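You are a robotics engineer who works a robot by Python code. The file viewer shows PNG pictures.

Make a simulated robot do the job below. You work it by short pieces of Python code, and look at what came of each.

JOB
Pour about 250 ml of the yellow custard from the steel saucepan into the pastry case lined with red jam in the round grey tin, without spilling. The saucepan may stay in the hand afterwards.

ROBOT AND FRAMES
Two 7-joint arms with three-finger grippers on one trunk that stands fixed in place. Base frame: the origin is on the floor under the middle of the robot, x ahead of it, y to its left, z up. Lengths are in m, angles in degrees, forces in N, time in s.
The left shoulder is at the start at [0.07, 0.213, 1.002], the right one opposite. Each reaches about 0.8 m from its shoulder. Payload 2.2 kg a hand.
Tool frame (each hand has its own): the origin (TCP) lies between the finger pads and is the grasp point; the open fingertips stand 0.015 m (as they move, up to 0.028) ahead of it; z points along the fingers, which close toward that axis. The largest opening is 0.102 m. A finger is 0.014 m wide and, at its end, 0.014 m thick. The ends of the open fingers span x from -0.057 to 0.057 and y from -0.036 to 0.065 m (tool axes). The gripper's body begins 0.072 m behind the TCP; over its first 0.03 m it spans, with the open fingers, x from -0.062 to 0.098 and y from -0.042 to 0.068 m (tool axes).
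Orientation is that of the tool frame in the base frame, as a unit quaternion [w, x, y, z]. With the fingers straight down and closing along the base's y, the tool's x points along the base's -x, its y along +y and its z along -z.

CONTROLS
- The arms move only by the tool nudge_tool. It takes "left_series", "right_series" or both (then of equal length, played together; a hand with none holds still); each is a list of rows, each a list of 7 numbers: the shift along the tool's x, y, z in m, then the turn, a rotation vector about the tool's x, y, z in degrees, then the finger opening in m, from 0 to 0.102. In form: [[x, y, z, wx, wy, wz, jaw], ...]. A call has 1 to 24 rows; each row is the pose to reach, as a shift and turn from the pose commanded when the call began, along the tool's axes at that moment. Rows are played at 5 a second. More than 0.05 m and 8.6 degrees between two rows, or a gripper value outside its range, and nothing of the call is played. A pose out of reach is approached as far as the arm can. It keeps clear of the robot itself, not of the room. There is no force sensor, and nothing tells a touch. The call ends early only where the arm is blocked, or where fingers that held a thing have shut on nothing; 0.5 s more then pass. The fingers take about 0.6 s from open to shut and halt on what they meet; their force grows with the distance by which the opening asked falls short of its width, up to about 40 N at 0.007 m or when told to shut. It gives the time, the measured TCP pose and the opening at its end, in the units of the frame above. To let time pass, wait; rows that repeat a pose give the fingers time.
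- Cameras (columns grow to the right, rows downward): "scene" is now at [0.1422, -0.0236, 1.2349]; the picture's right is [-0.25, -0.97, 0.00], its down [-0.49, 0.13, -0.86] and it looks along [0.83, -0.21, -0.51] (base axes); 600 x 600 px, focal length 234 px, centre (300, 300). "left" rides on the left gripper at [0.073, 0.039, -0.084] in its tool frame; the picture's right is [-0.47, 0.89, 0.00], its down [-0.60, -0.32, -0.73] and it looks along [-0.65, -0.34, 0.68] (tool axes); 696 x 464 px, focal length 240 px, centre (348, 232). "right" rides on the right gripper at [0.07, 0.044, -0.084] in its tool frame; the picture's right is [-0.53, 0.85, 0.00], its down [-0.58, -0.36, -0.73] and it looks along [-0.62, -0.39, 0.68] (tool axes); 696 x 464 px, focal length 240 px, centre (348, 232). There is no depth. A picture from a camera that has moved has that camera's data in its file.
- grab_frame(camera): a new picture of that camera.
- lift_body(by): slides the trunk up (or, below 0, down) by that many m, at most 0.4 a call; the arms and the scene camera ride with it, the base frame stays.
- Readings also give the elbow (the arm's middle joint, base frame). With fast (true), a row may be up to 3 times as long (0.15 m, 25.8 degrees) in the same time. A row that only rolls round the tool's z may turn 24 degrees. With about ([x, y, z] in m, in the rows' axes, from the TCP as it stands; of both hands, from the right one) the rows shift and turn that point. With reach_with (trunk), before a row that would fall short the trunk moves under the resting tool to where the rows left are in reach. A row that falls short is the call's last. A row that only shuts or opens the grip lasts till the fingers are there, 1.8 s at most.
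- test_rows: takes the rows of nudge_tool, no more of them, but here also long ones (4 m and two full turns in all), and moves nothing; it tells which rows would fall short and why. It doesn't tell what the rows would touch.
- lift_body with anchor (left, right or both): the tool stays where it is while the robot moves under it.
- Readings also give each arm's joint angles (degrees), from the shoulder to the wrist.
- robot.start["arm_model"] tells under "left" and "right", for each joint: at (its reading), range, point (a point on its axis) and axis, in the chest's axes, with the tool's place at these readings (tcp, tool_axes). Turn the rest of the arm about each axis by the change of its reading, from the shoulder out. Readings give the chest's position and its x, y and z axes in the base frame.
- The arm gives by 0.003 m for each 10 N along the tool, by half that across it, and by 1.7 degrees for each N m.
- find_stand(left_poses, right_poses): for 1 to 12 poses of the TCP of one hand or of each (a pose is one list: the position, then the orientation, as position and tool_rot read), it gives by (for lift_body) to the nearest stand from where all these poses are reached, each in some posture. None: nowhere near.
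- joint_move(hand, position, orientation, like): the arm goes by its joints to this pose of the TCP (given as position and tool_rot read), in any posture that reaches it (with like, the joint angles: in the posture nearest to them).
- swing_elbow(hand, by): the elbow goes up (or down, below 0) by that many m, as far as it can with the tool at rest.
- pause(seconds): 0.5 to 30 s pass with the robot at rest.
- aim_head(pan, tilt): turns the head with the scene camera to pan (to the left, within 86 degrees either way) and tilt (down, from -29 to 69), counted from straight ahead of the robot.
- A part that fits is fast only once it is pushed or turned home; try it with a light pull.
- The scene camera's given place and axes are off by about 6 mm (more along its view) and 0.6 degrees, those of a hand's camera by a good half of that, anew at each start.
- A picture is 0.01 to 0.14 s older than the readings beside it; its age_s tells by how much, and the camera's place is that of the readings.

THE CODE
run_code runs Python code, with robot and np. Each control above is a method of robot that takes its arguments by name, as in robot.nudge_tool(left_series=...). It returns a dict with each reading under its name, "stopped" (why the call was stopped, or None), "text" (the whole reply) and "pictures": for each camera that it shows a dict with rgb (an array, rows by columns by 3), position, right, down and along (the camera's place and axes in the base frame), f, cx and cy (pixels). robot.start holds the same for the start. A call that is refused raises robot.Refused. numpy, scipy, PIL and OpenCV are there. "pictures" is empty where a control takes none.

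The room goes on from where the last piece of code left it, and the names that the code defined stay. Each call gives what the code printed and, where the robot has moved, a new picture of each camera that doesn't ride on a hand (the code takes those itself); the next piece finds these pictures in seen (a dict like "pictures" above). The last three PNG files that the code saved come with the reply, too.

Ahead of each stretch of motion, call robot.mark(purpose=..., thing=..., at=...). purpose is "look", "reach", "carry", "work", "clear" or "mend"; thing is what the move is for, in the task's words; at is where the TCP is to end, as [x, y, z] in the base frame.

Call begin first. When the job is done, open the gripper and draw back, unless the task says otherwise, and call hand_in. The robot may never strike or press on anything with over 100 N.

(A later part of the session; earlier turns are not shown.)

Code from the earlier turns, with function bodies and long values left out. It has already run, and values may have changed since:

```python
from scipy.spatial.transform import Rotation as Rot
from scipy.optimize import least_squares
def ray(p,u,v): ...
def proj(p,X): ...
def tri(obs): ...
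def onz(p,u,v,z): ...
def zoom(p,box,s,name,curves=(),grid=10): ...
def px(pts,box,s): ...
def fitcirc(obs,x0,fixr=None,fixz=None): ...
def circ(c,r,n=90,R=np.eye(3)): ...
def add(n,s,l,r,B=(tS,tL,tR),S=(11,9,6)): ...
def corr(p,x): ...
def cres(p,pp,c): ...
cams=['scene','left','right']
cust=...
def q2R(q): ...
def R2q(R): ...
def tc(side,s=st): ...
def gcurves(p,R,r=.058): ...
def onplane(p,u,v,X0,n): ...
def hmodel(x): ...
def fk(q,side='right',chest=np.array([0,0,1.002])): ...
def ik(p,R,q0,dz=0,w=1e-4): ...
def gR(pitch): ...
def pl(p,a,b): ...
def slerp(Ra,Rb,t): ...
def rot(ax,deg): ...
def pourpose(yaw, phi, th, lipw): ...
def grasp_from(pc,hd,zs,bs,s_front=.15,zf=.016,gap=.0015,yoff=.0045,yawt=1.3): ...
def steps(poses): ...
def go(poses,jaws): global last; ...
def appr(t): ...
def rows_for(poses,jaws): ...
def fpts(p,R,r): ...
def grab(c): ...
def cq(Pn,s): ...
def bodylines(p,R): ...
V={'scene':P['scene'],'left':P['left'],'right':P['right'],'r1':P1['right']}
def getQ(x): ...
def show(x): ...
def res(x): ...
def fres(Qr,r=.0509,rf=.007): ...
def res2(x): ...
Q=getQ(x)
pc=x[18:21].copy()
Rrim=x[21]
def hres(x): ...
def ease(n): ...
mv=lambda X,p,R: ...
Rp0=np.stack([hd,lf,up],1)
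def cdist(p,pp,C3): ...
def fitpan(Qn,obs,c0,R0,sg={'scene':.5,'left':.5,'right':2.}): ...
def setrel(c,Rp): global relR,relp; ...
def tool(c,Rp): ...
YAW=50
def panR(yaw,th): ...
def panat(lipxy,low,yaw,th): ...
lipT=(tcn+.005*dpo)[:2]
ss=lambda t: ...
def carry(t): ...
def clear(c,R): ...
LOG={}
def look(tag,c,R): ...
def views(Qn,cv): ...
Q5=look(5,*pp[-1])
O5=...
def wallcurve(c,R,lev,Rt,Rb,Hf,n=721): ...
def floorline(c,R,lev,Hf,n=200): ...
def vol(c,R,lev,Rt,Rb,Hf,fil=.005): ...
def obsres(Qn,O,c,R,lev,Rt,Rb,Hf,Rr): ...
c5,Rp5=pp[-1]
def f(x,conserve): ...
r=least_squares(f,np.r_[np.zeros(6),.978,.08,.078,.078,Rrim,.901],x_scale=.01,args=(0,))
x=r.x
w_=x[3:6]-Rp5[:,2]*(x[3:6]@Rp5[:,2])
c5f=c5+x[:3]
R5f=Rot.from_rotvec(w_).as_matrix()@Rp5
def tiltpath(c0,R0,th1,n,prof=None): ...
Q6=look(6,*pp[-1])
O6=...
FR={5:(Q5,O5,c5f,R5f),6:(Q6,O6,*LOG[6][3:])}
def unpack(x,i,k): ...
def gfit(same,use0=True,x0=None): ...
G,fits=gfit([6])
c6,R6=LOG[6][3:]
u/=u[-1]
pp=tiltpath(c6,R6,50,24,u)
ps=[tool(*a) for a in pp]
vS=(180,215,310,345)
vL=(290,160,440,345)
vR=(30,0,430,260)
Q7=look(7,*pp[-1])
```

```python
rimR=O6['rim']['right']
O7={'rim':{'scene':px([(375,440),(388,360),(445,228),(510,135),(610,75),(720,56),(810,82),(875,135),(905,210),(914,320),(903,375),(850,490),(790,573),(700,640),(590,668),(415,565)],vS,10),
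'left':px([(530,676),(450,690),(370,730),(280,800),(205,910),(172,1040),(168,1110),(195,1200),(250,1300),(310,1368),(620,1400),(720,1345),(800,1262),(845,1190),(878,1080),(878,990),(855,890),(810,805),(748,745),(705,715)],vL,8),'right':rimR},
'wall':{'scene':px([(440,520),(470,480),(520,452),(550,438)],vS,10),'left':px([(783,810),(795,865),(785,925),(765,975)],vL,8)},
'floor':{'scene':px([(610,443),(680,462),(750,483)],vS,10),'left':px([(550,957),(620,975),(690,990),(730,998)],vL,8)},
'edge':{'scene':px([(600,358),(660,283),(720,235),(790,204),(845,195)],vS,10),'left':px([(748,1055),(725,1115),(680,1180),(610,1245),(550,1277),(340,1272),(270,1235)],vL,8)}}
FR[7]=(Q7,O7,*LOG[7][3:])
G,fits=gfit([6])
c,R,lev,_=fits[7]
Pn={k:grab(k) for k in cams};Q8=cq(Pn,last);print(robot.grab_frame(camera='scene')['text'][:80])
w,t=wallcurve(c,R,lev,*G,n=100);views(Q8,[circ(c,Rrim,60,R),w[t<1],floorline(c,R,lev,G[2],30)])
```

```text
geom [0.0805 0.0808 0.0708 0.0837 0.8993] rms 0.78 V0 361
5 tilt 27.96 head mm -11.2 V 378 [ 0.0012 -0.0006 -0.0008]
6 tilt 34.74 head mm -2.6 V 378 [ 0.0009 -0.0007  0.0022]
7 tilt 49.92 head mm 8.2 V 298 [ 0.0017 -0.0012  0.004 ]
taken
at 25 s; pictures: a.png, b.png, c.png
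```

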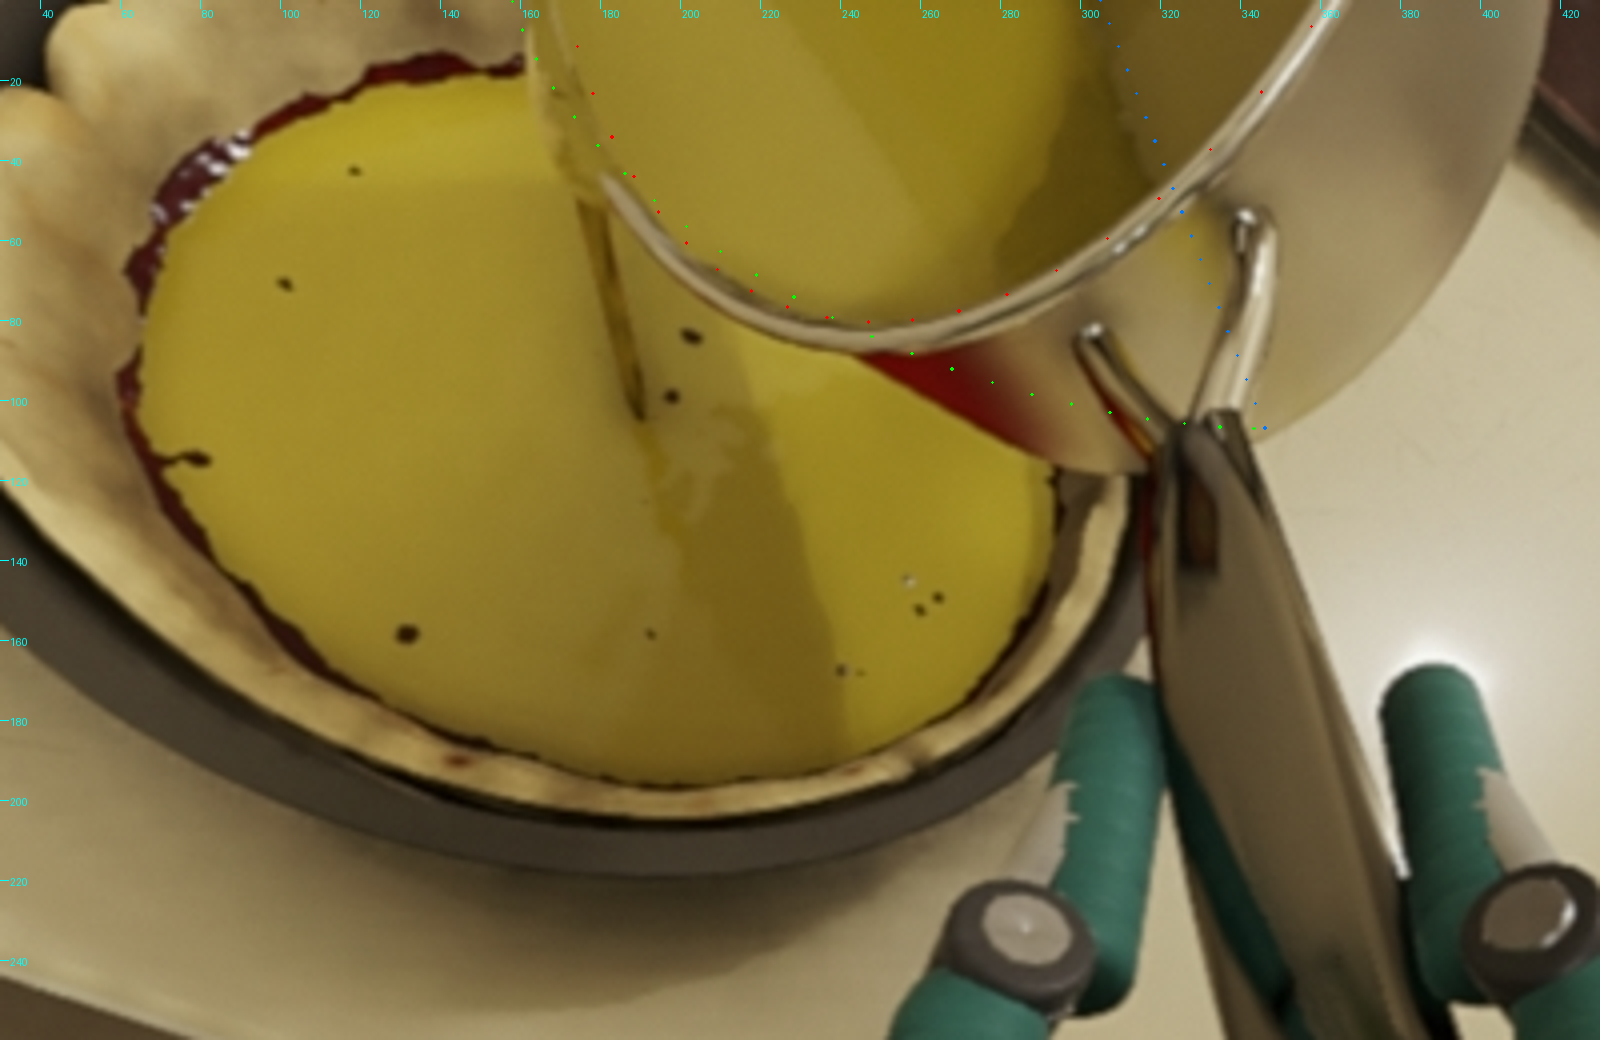

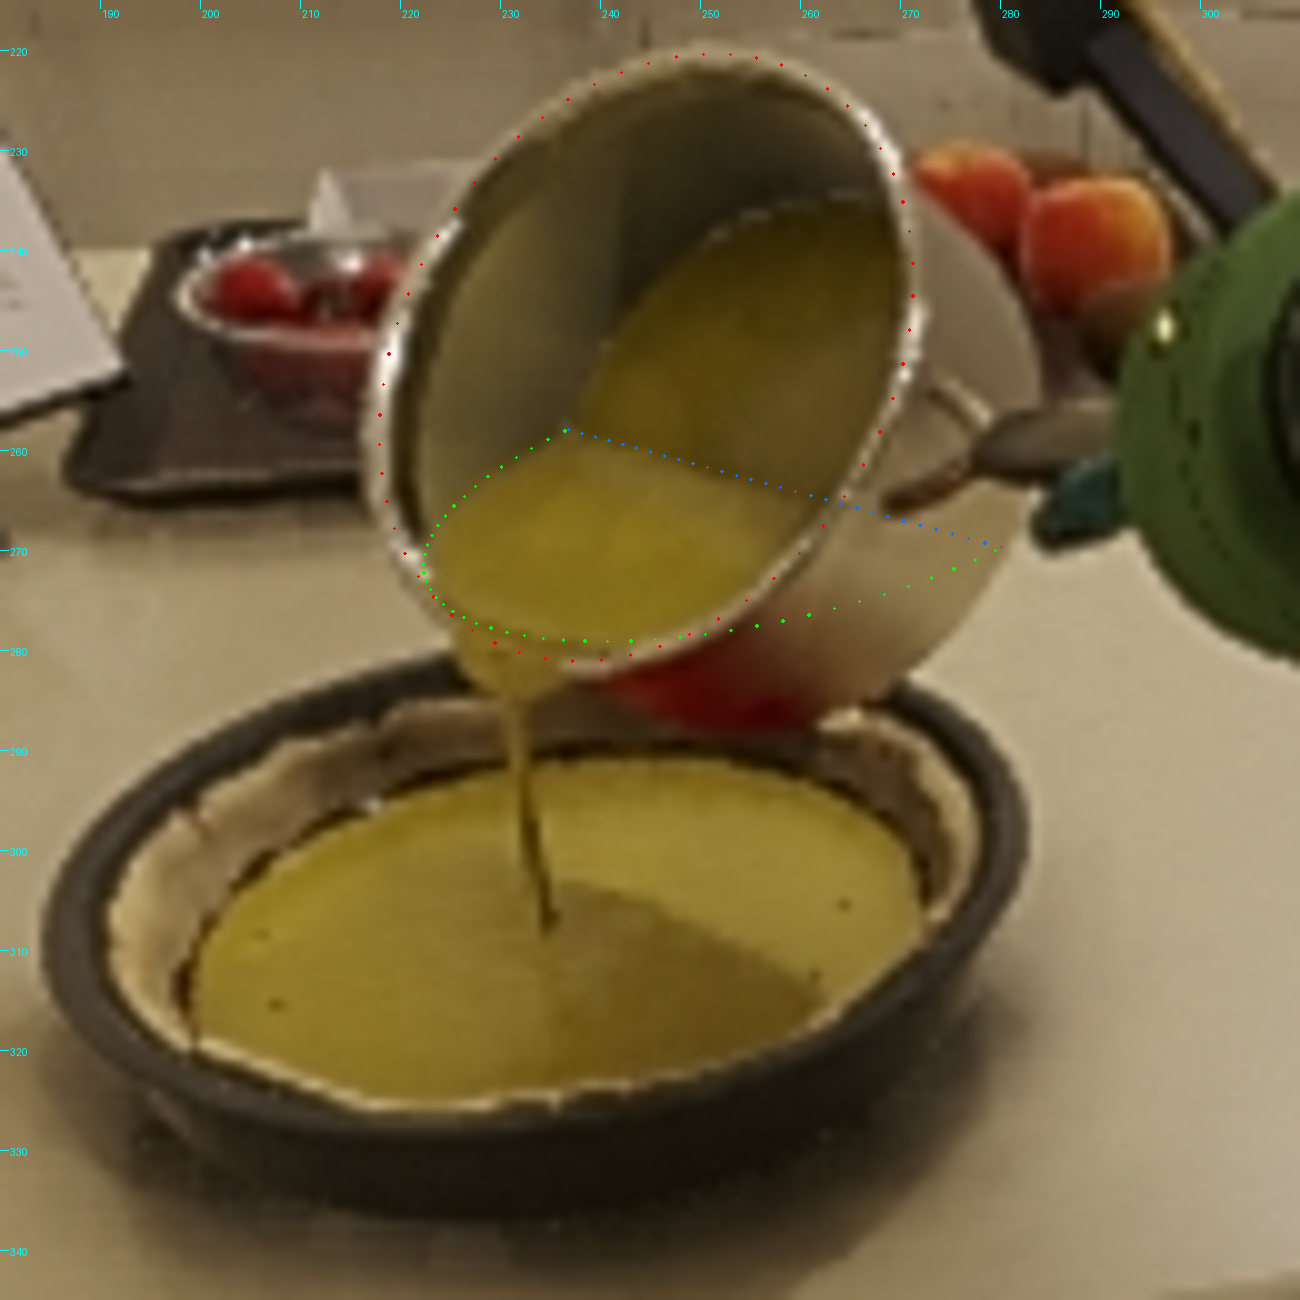

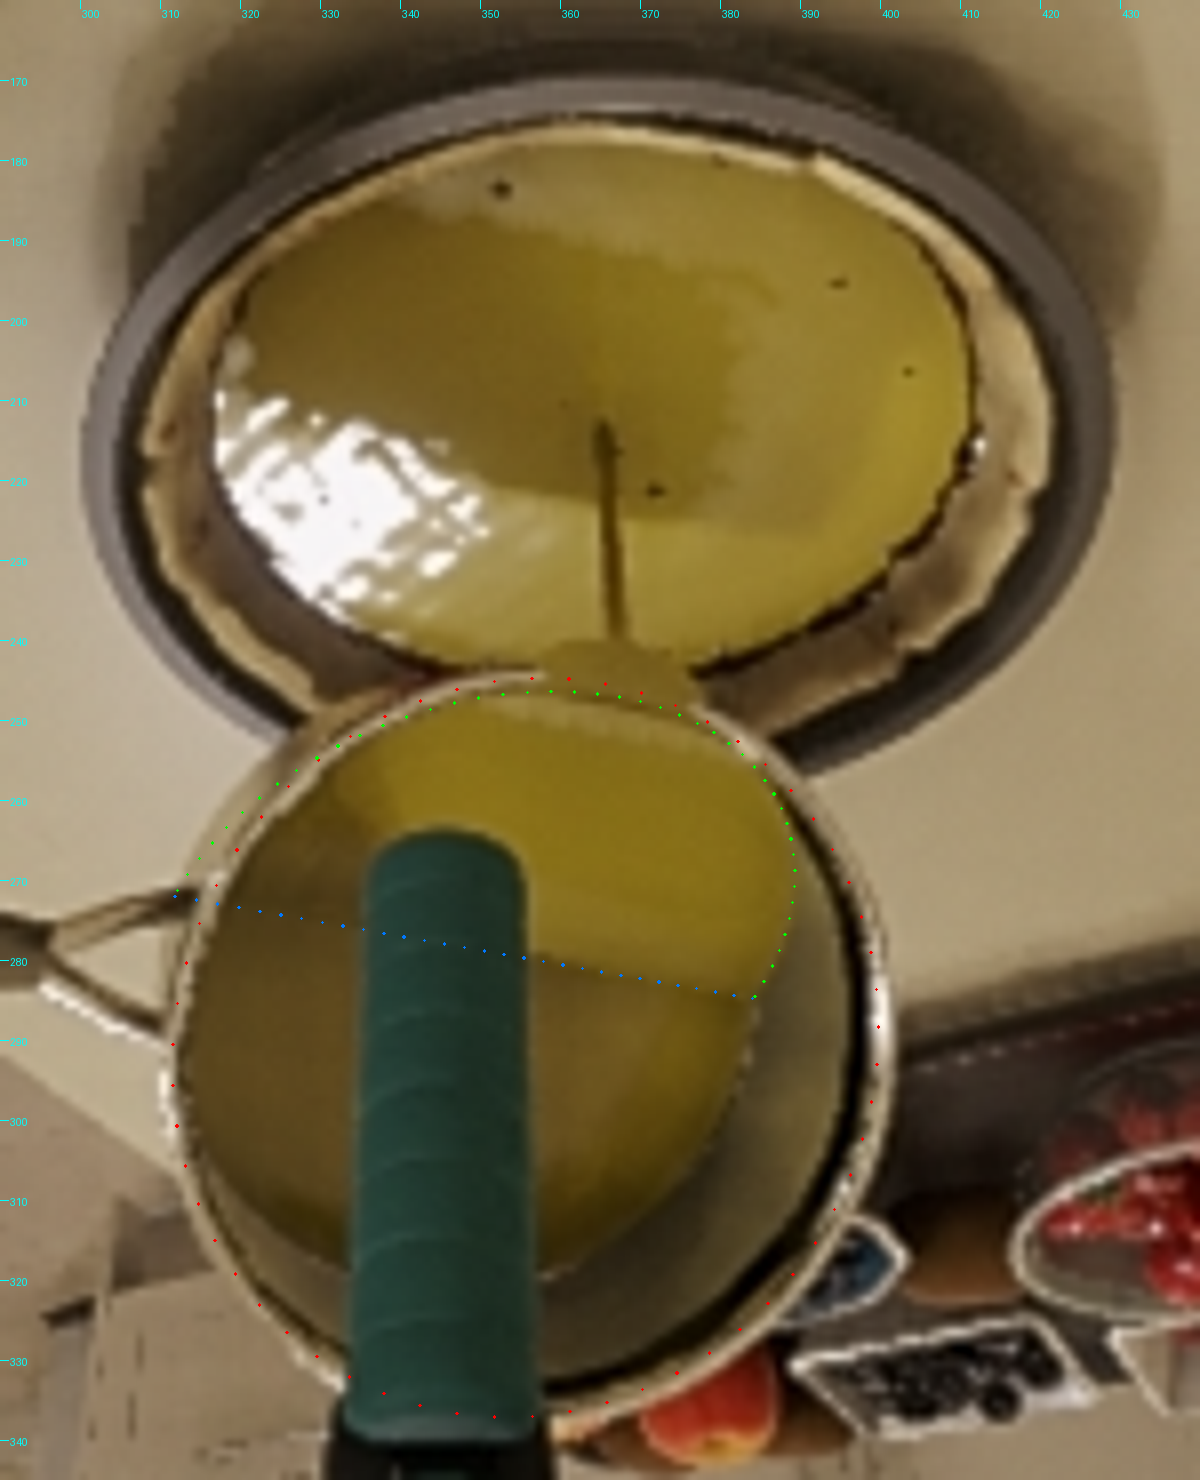

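```python
c7,R7=LOG[7][3:]
u=np.cumsum(np.r_[.7,np.ones(19),.6]);u/=u[-1]
pp=tiltpath(c7,R7,62,21,u);ps=[tool(*a) for a in pp]
print(robot.test_rows(right_series=rows_for([ps[10],ps[-1],tool(*panat(lipT,.915,YAW,70))],0))['text'])
go(ps,0)
vS=(180,210,310,345);vL=(290,160,440,350)
Q8=look(8,*pp[-1])
```

```text
every row is in reach
t 30.8 stopped None pos [ 0.5934 -0.1196  1.0321] err [-0.0005 -0.0004  0.0003] [ 0.11 -0.03  0.01] jaw 0.0304 q [133.5, 36.5, -120.1, 117.4, -133.7, 61.2, 26.0] elbow [0.2663, -0.3752, 1.167]
at 31 s; pictures: scene, a.png, b.png, c.png
```

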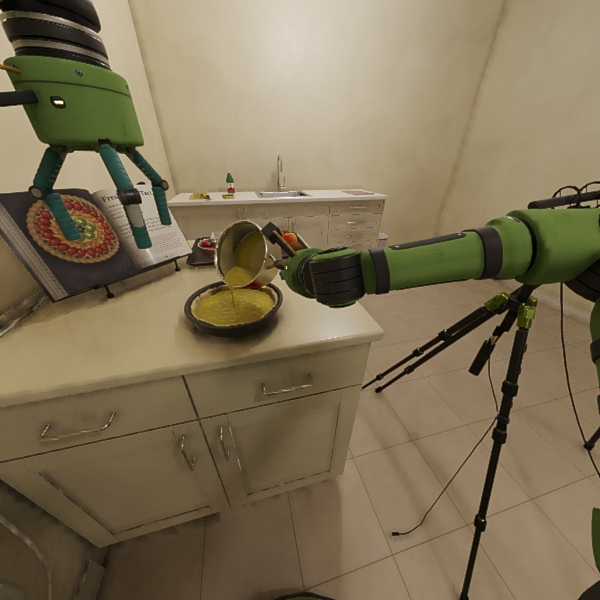

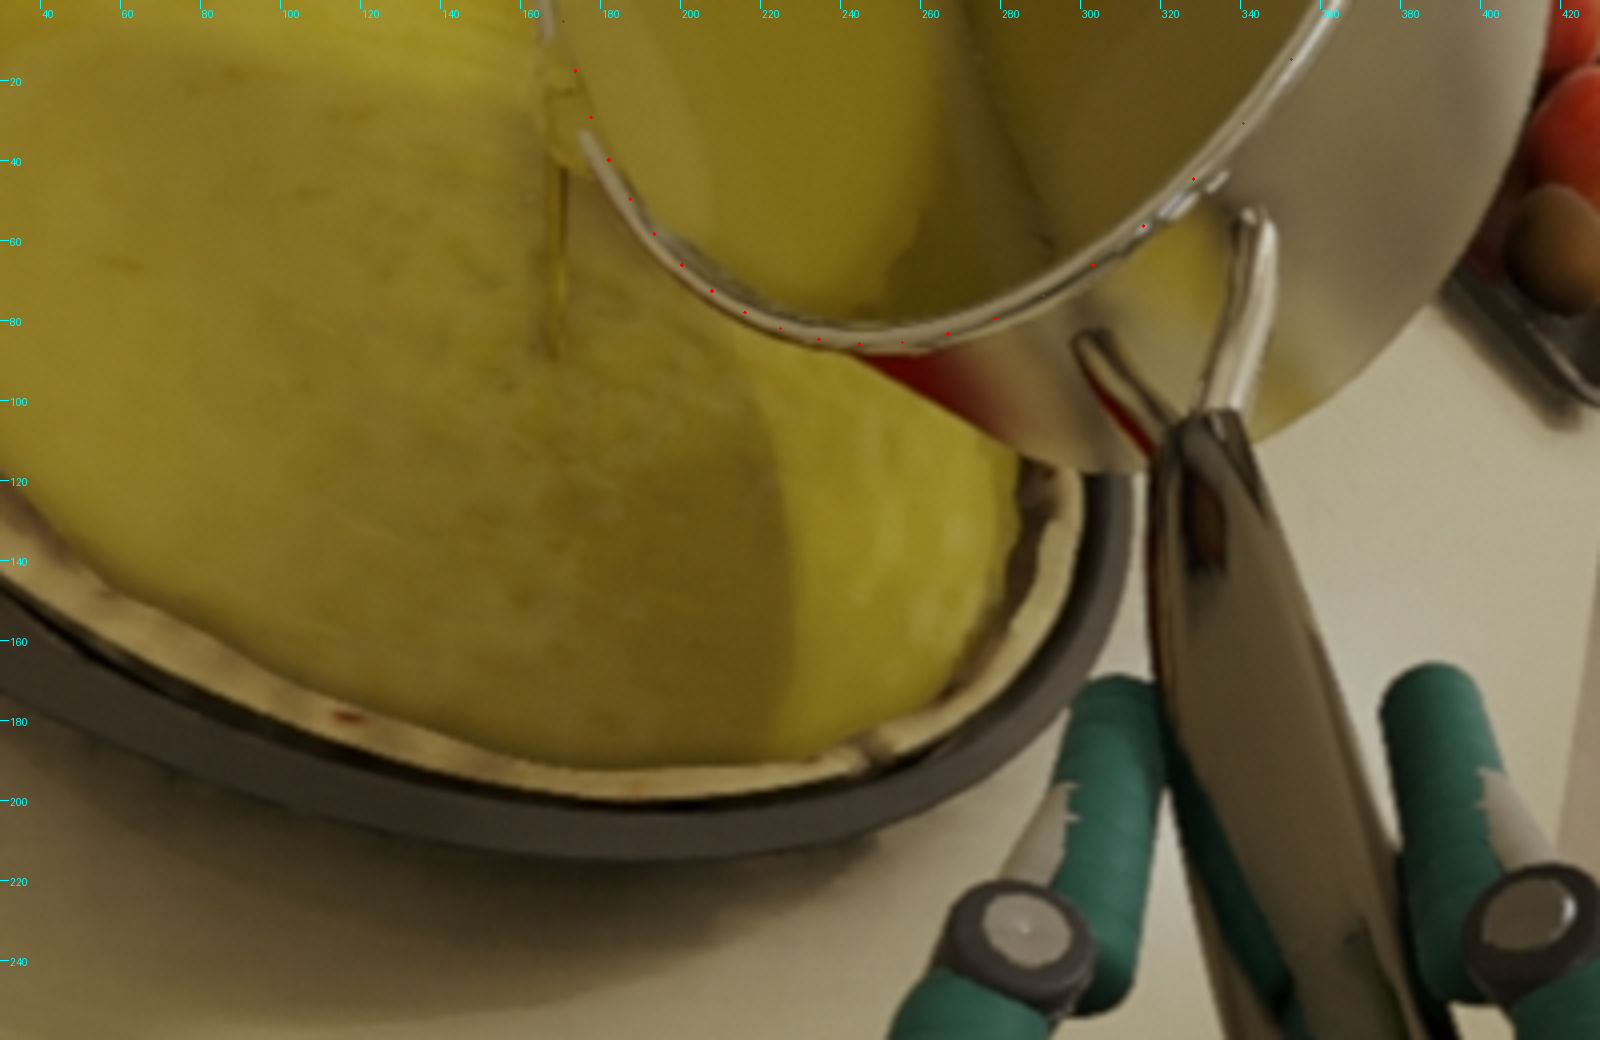

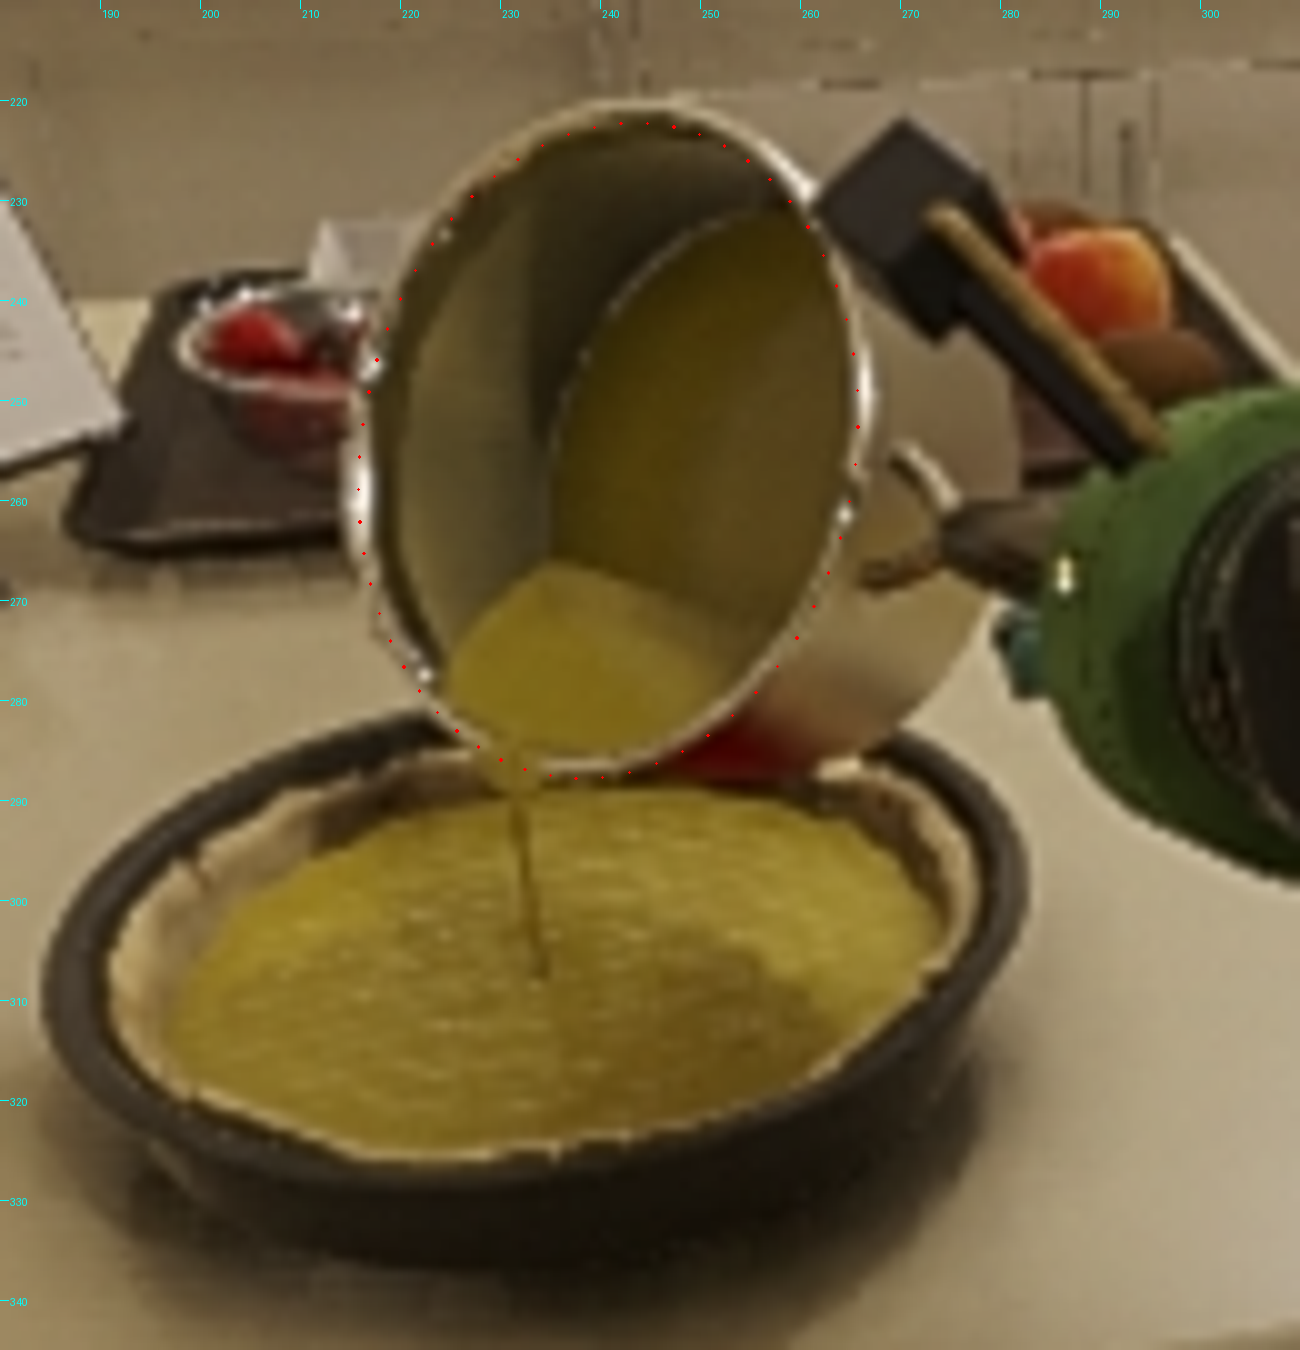

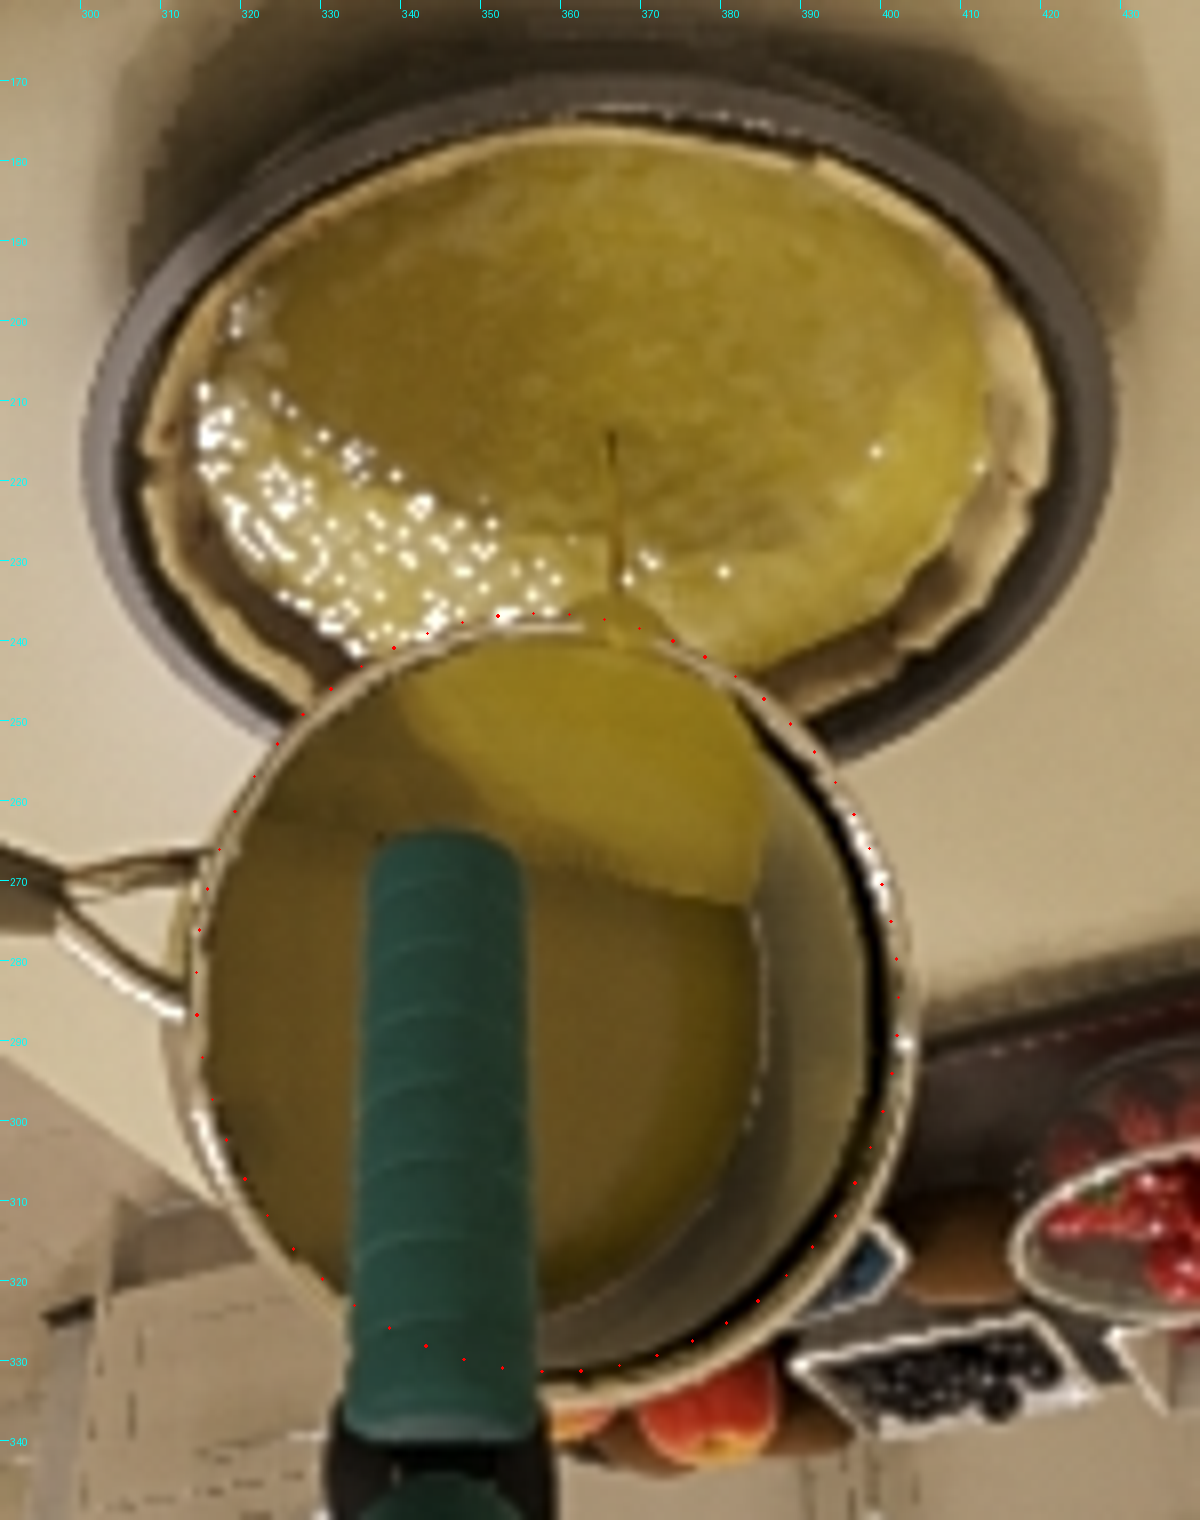

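```python
O8={'rim':{'scene':px([(358,500),(372,360),(435,228),(510,155),(590,115),(650,110),(715,125),(770,158),(802,192),(843,280),(865,395),(848,515),(805,620),(740,705),(660,755),(570,770),(424,676),(380,600)],vS,10),
'left':px([(560,626),(480,632),(400,660),(310,718),(235,810),(197,930),(192,1020),(207,1140),(260,1235),(330,1320),(570,1395),(660,1378),(760,1320),(840,1235),(890,1130),(904,1043),(897,950),(878,878),(850,815),(780,718),(690,655)],vL,8),'right':rimR},
'wall':{'scene':px([(450,665),(475,622),(510,588)],vS,10),'left':px([(750,740),(767,795),(762,850)],vL,8)},
'floor':{'scene':px([(590,570),(640,585),(690,602)],vS,10),'left':px([(560,873),(630,888),(690,900),(300,828),(370,838)],vL,8),'right':px([(965,20),(985,90),(1015,170),(1040,225)],vR,4)},
'edge':{'scene':px([(555,430),(585,355),(620,295),(660,255),(720,217)],vS,10),'left':px([(757,925),(765,1000),(757,1100),(735,1160),(690,1225),(620,1290),(560,1315)],vL,8)}}
FR[8]=(Q8,O8,*LOG[8][3:])
gfit([6],False)
G,fits=gfit([6])
c,R,lev,Qn=fits[8]
w,t=wallcurve(c,R,lev,*G,n=100);views(Qn,[circ(c,Rrim,60,R),w[t<1],floorline(c,R,lev,G[2],30)])
```

```text
geom [0.0802 0.0811 0.0698 0.0838 0.8989] rms 0.78 V0 332
5 tilt 27.81 head mm -11.0 V 374 [ 0.0016 -0.0008 -0.0011]
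6 tilt 34.6 head mm -2.5 V 373 [ 0.0013 -0.0009  0.002 ]
7 tilt 49.8 head mm 8.2 V 294 [ 0.002  -0.0013  0.0039]
8 tilt 61.87 head mm 5.8 V 154 [ 0.0015 -0.0012  0.0033]
geom [0.0803 0.0811 0.0705 0.0838 0.8995] rms 0.79 V0 357
5 tilt 27.87 head mm -11.3 V 376 [ 0.0014 -0.0008 -0.0009]
6 tilt 34.65 head mm -2.8 V 376 [ 0.0011 -0.0008  0.0021]
7 tilt 49.82 head mm 8.0 V 297 [ 0.0019 -0.0013  0.0039]
8 tilt 61.88 head mm 5.6 V 155 [ 0.0014 -0.0011  0.0034]
at 31 s; pictures: a.png, b.png, c.png
```

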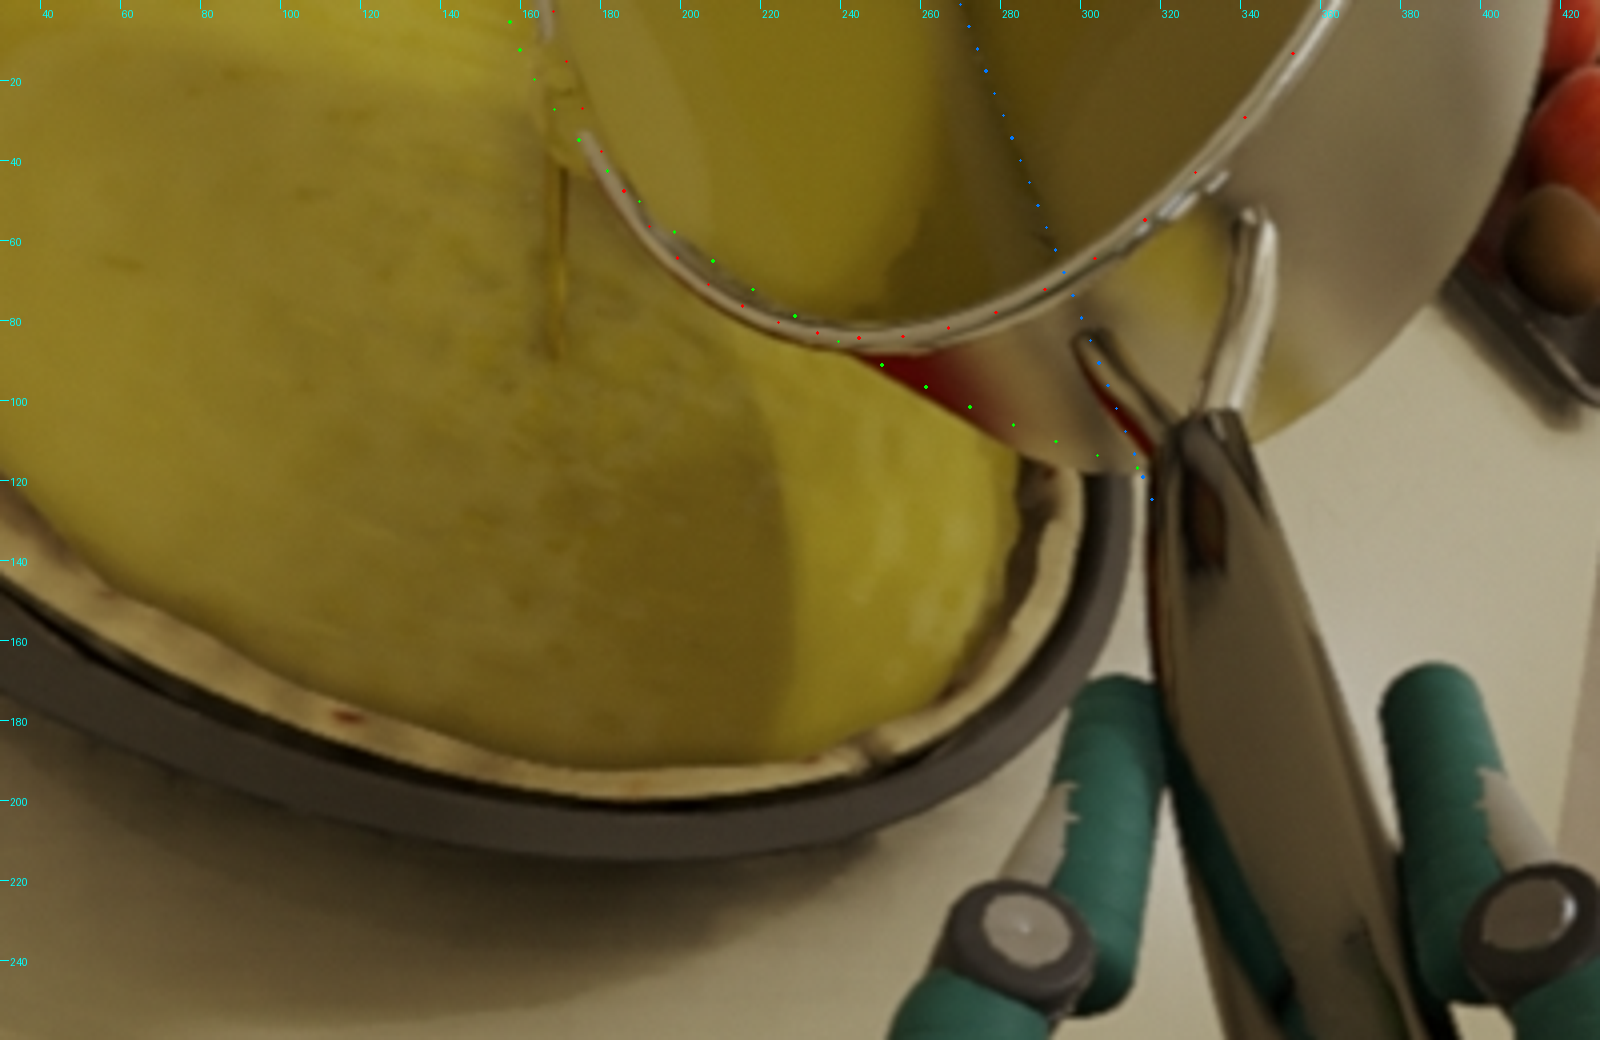

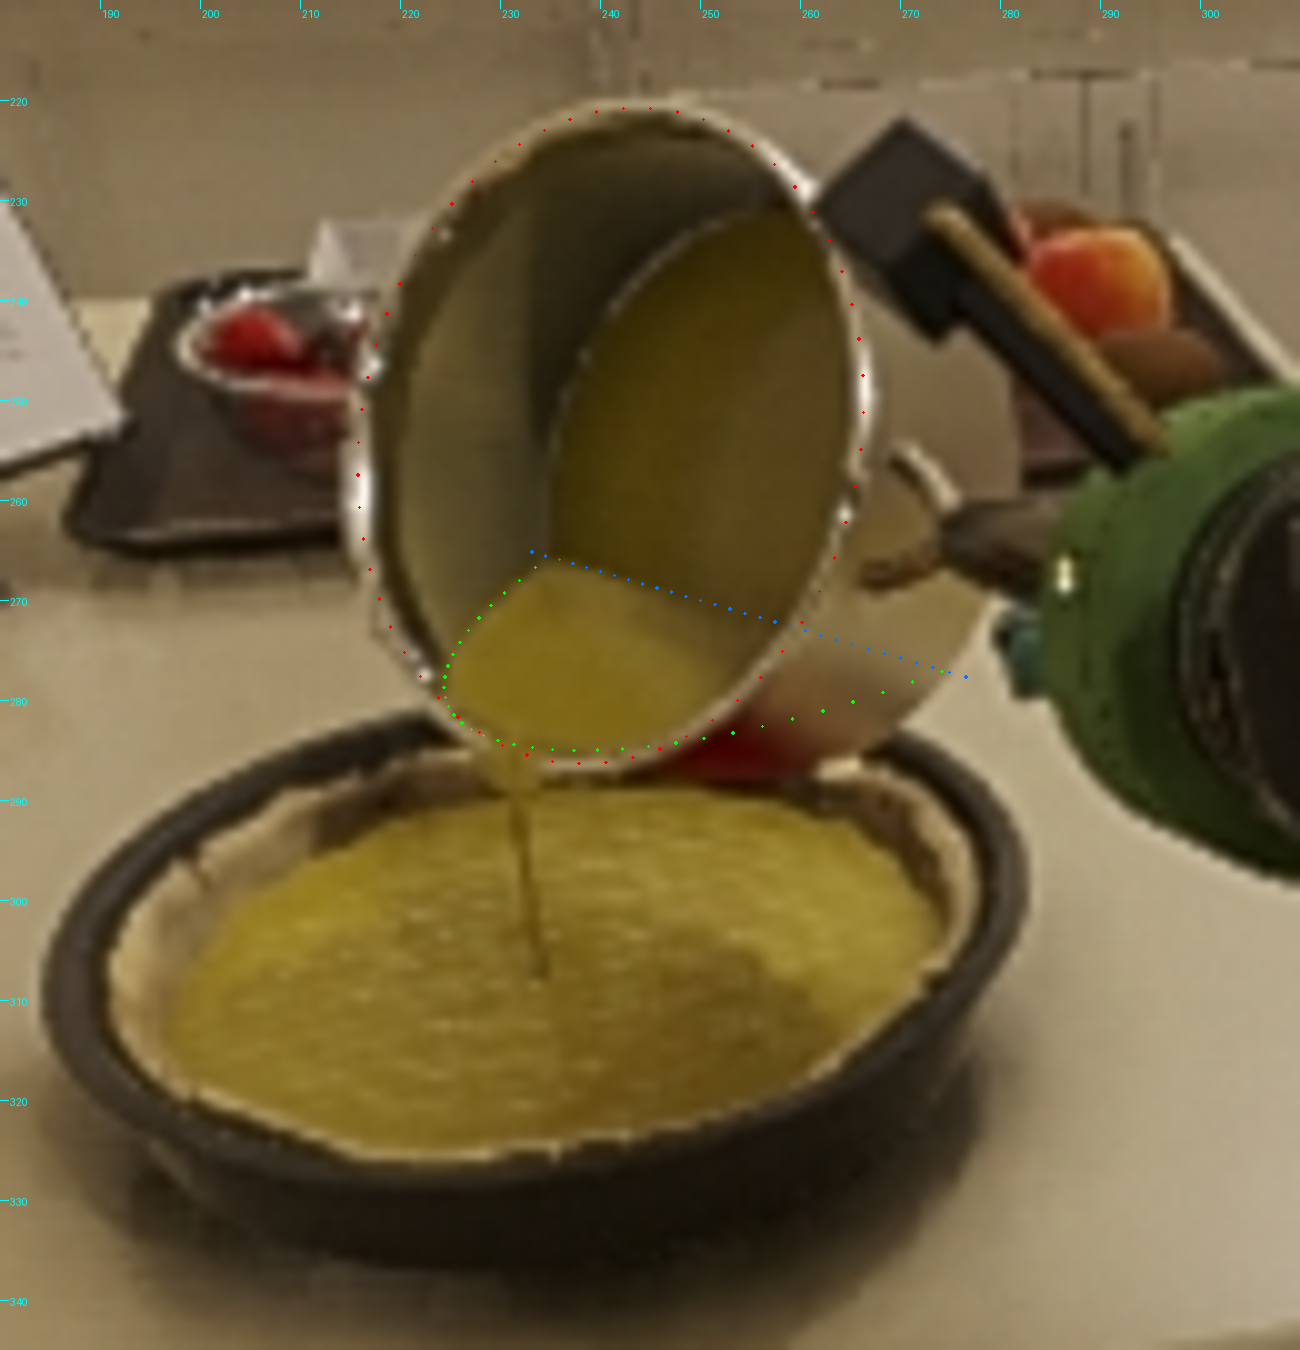

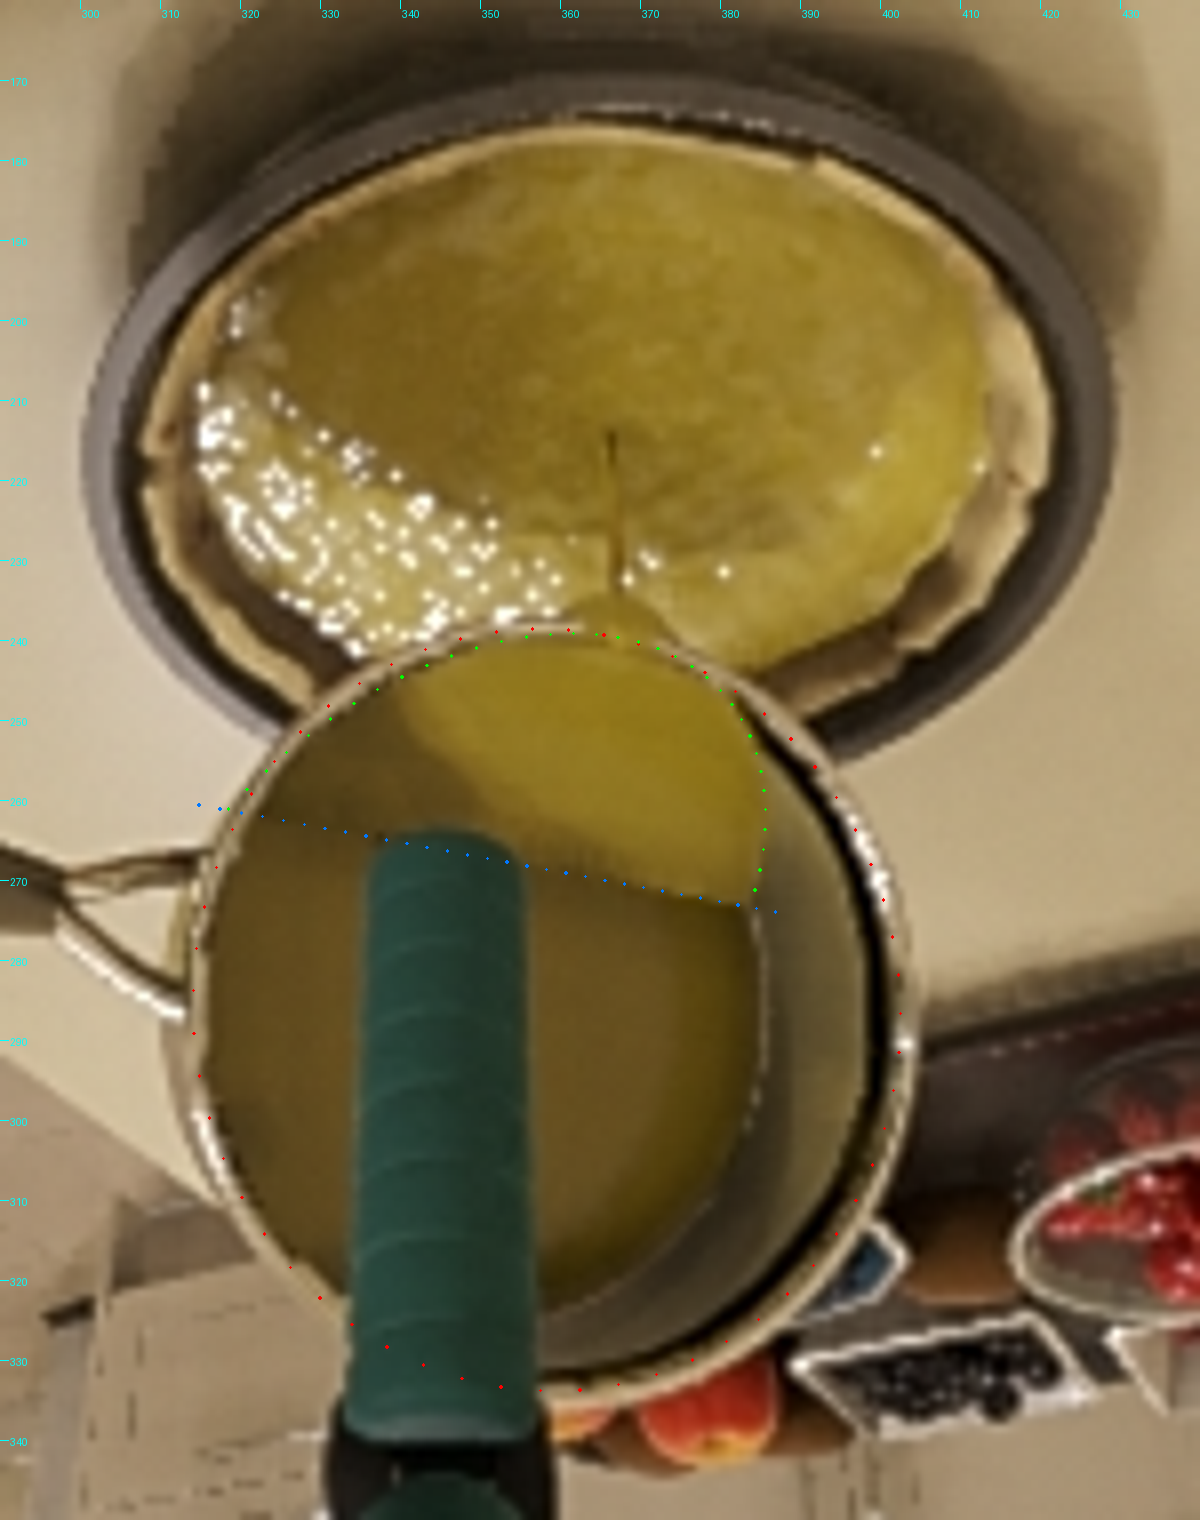

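```python
from scipy.interpolate import RegularGridInterpolator
ths=np.arange(30,72,2.);hs=np.linspace(-.03,.016,24);Vg=np.linspace(60,420,73)
tab=[]
for th in ths:
    c,R=panat(lipT,.915,YAW,th);l=c[2]-G[0]*np.sin(np.radians(th));tab.append(np.interp(Vg,[vol(c,R,l+h,*G)+h for h in hs],hs*1000))
tab=np.array(tab)
def head(th,Vv):
    i=int(np.clip((th-30)//2,0,len(ths)-2));a=np.clip((th-ths[i])/2,0,1);return (1-a)*np.interp(Vv,Vg,tab[i])+a*np.interp(Vv,Vg,tab[i+1])
u1=np.cumsum(np.r_[.5,np.linspace(.85,1.15,22),.6]);u1/=u1[-1]
def sim(k,h0,n,tail,gap=.5):
    T=np.r_[19.9,20.3+.2*np.arange(25),25.9+.2*np.arange(22),30.8+gap+.2*np.arange(len(tail)+1)];TH=np.r_[35,35,35+15*u1,50,50+12*u,62,tail]-.15
    Vv=375;o=[];ts=np.arange(19.9,T[-1]+.5,.04)
    for t in ts:
        q=k*max(head(np.interp(t,T,TH),Vv)-h0,0)**n;Vv-=q*.04;o.append((Vv,q))
    o=np.array(o);return np.interp([25.2,30.8],ts,o[:,0]),np.interp([25.2,30.8],ts,o[:,1]),Vv
def tail(pk): return np.r_[62+(pk-62)*np.array([.15,.35,.55,.75,.9,.98,1,.93]),pk-np.array([1.5,4,8,13,19])]
for n in [2,2.5,3.5]:
    r=least_squares(lambda x:sim(np.exp(x[0]),x[1],n,[62])[0]-[297,155],[-1,2],diff_step=1e-3)
    print(n,r.x,r.fun.round(1),sim(np.exp(r.x[0]),r.x[1],n,[62])[1],[(pk,round(375-sim(np.exp(r.x[0]),r.x[1],n,tail(pk))[2])) for pk in [64,65,66,67]])
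```

```text
2 [-0.1199  1.8804] [-0. -0.] [35.3749 12.8598] [(64, 242), (65, 246), (66, 250), (67, 255)]
2.5 [-1.5656  0.4273] [-0. -0.] [35.1409 13.2769] [(64, 243), (65, 247), (66, 251), (67, 255)]
3.5 [-4.7555 -2.5365] [-0.  0.] [34.8247 13.7512] [(64, 244), (65, 248), (66, 252), (67, 256)]
at 31 s; pictures: none, as the robot has not moved
```

```python
TH=np.r_[62+4*np.array([.15,.35,.55,.75,.9,.98,1,.93]),66-np.array([1.5,4,8,12,15.5,17.5,18])]
pp=[panat(lipT,.915,YAW,t) for t in TH];ps=[tool(*a) for a in pp]
go(ps,0)
Q9=look(9,*pp[-1])
```

```text
t 34.7 stopped None pos [ 0.6069 -0.1323  1.0401] err [0.0003 0.0002 0.    ] [ 0.21 -0.32 -0.37] jaw 0.0304 q [135.5, 38.7, -119.9, 109.1, -116.0, 51.9, 18.7] elbow [0.2574, -0.3821, 1.17]
at 35 s; pictures: scene, a.png, b.png, c.png
```

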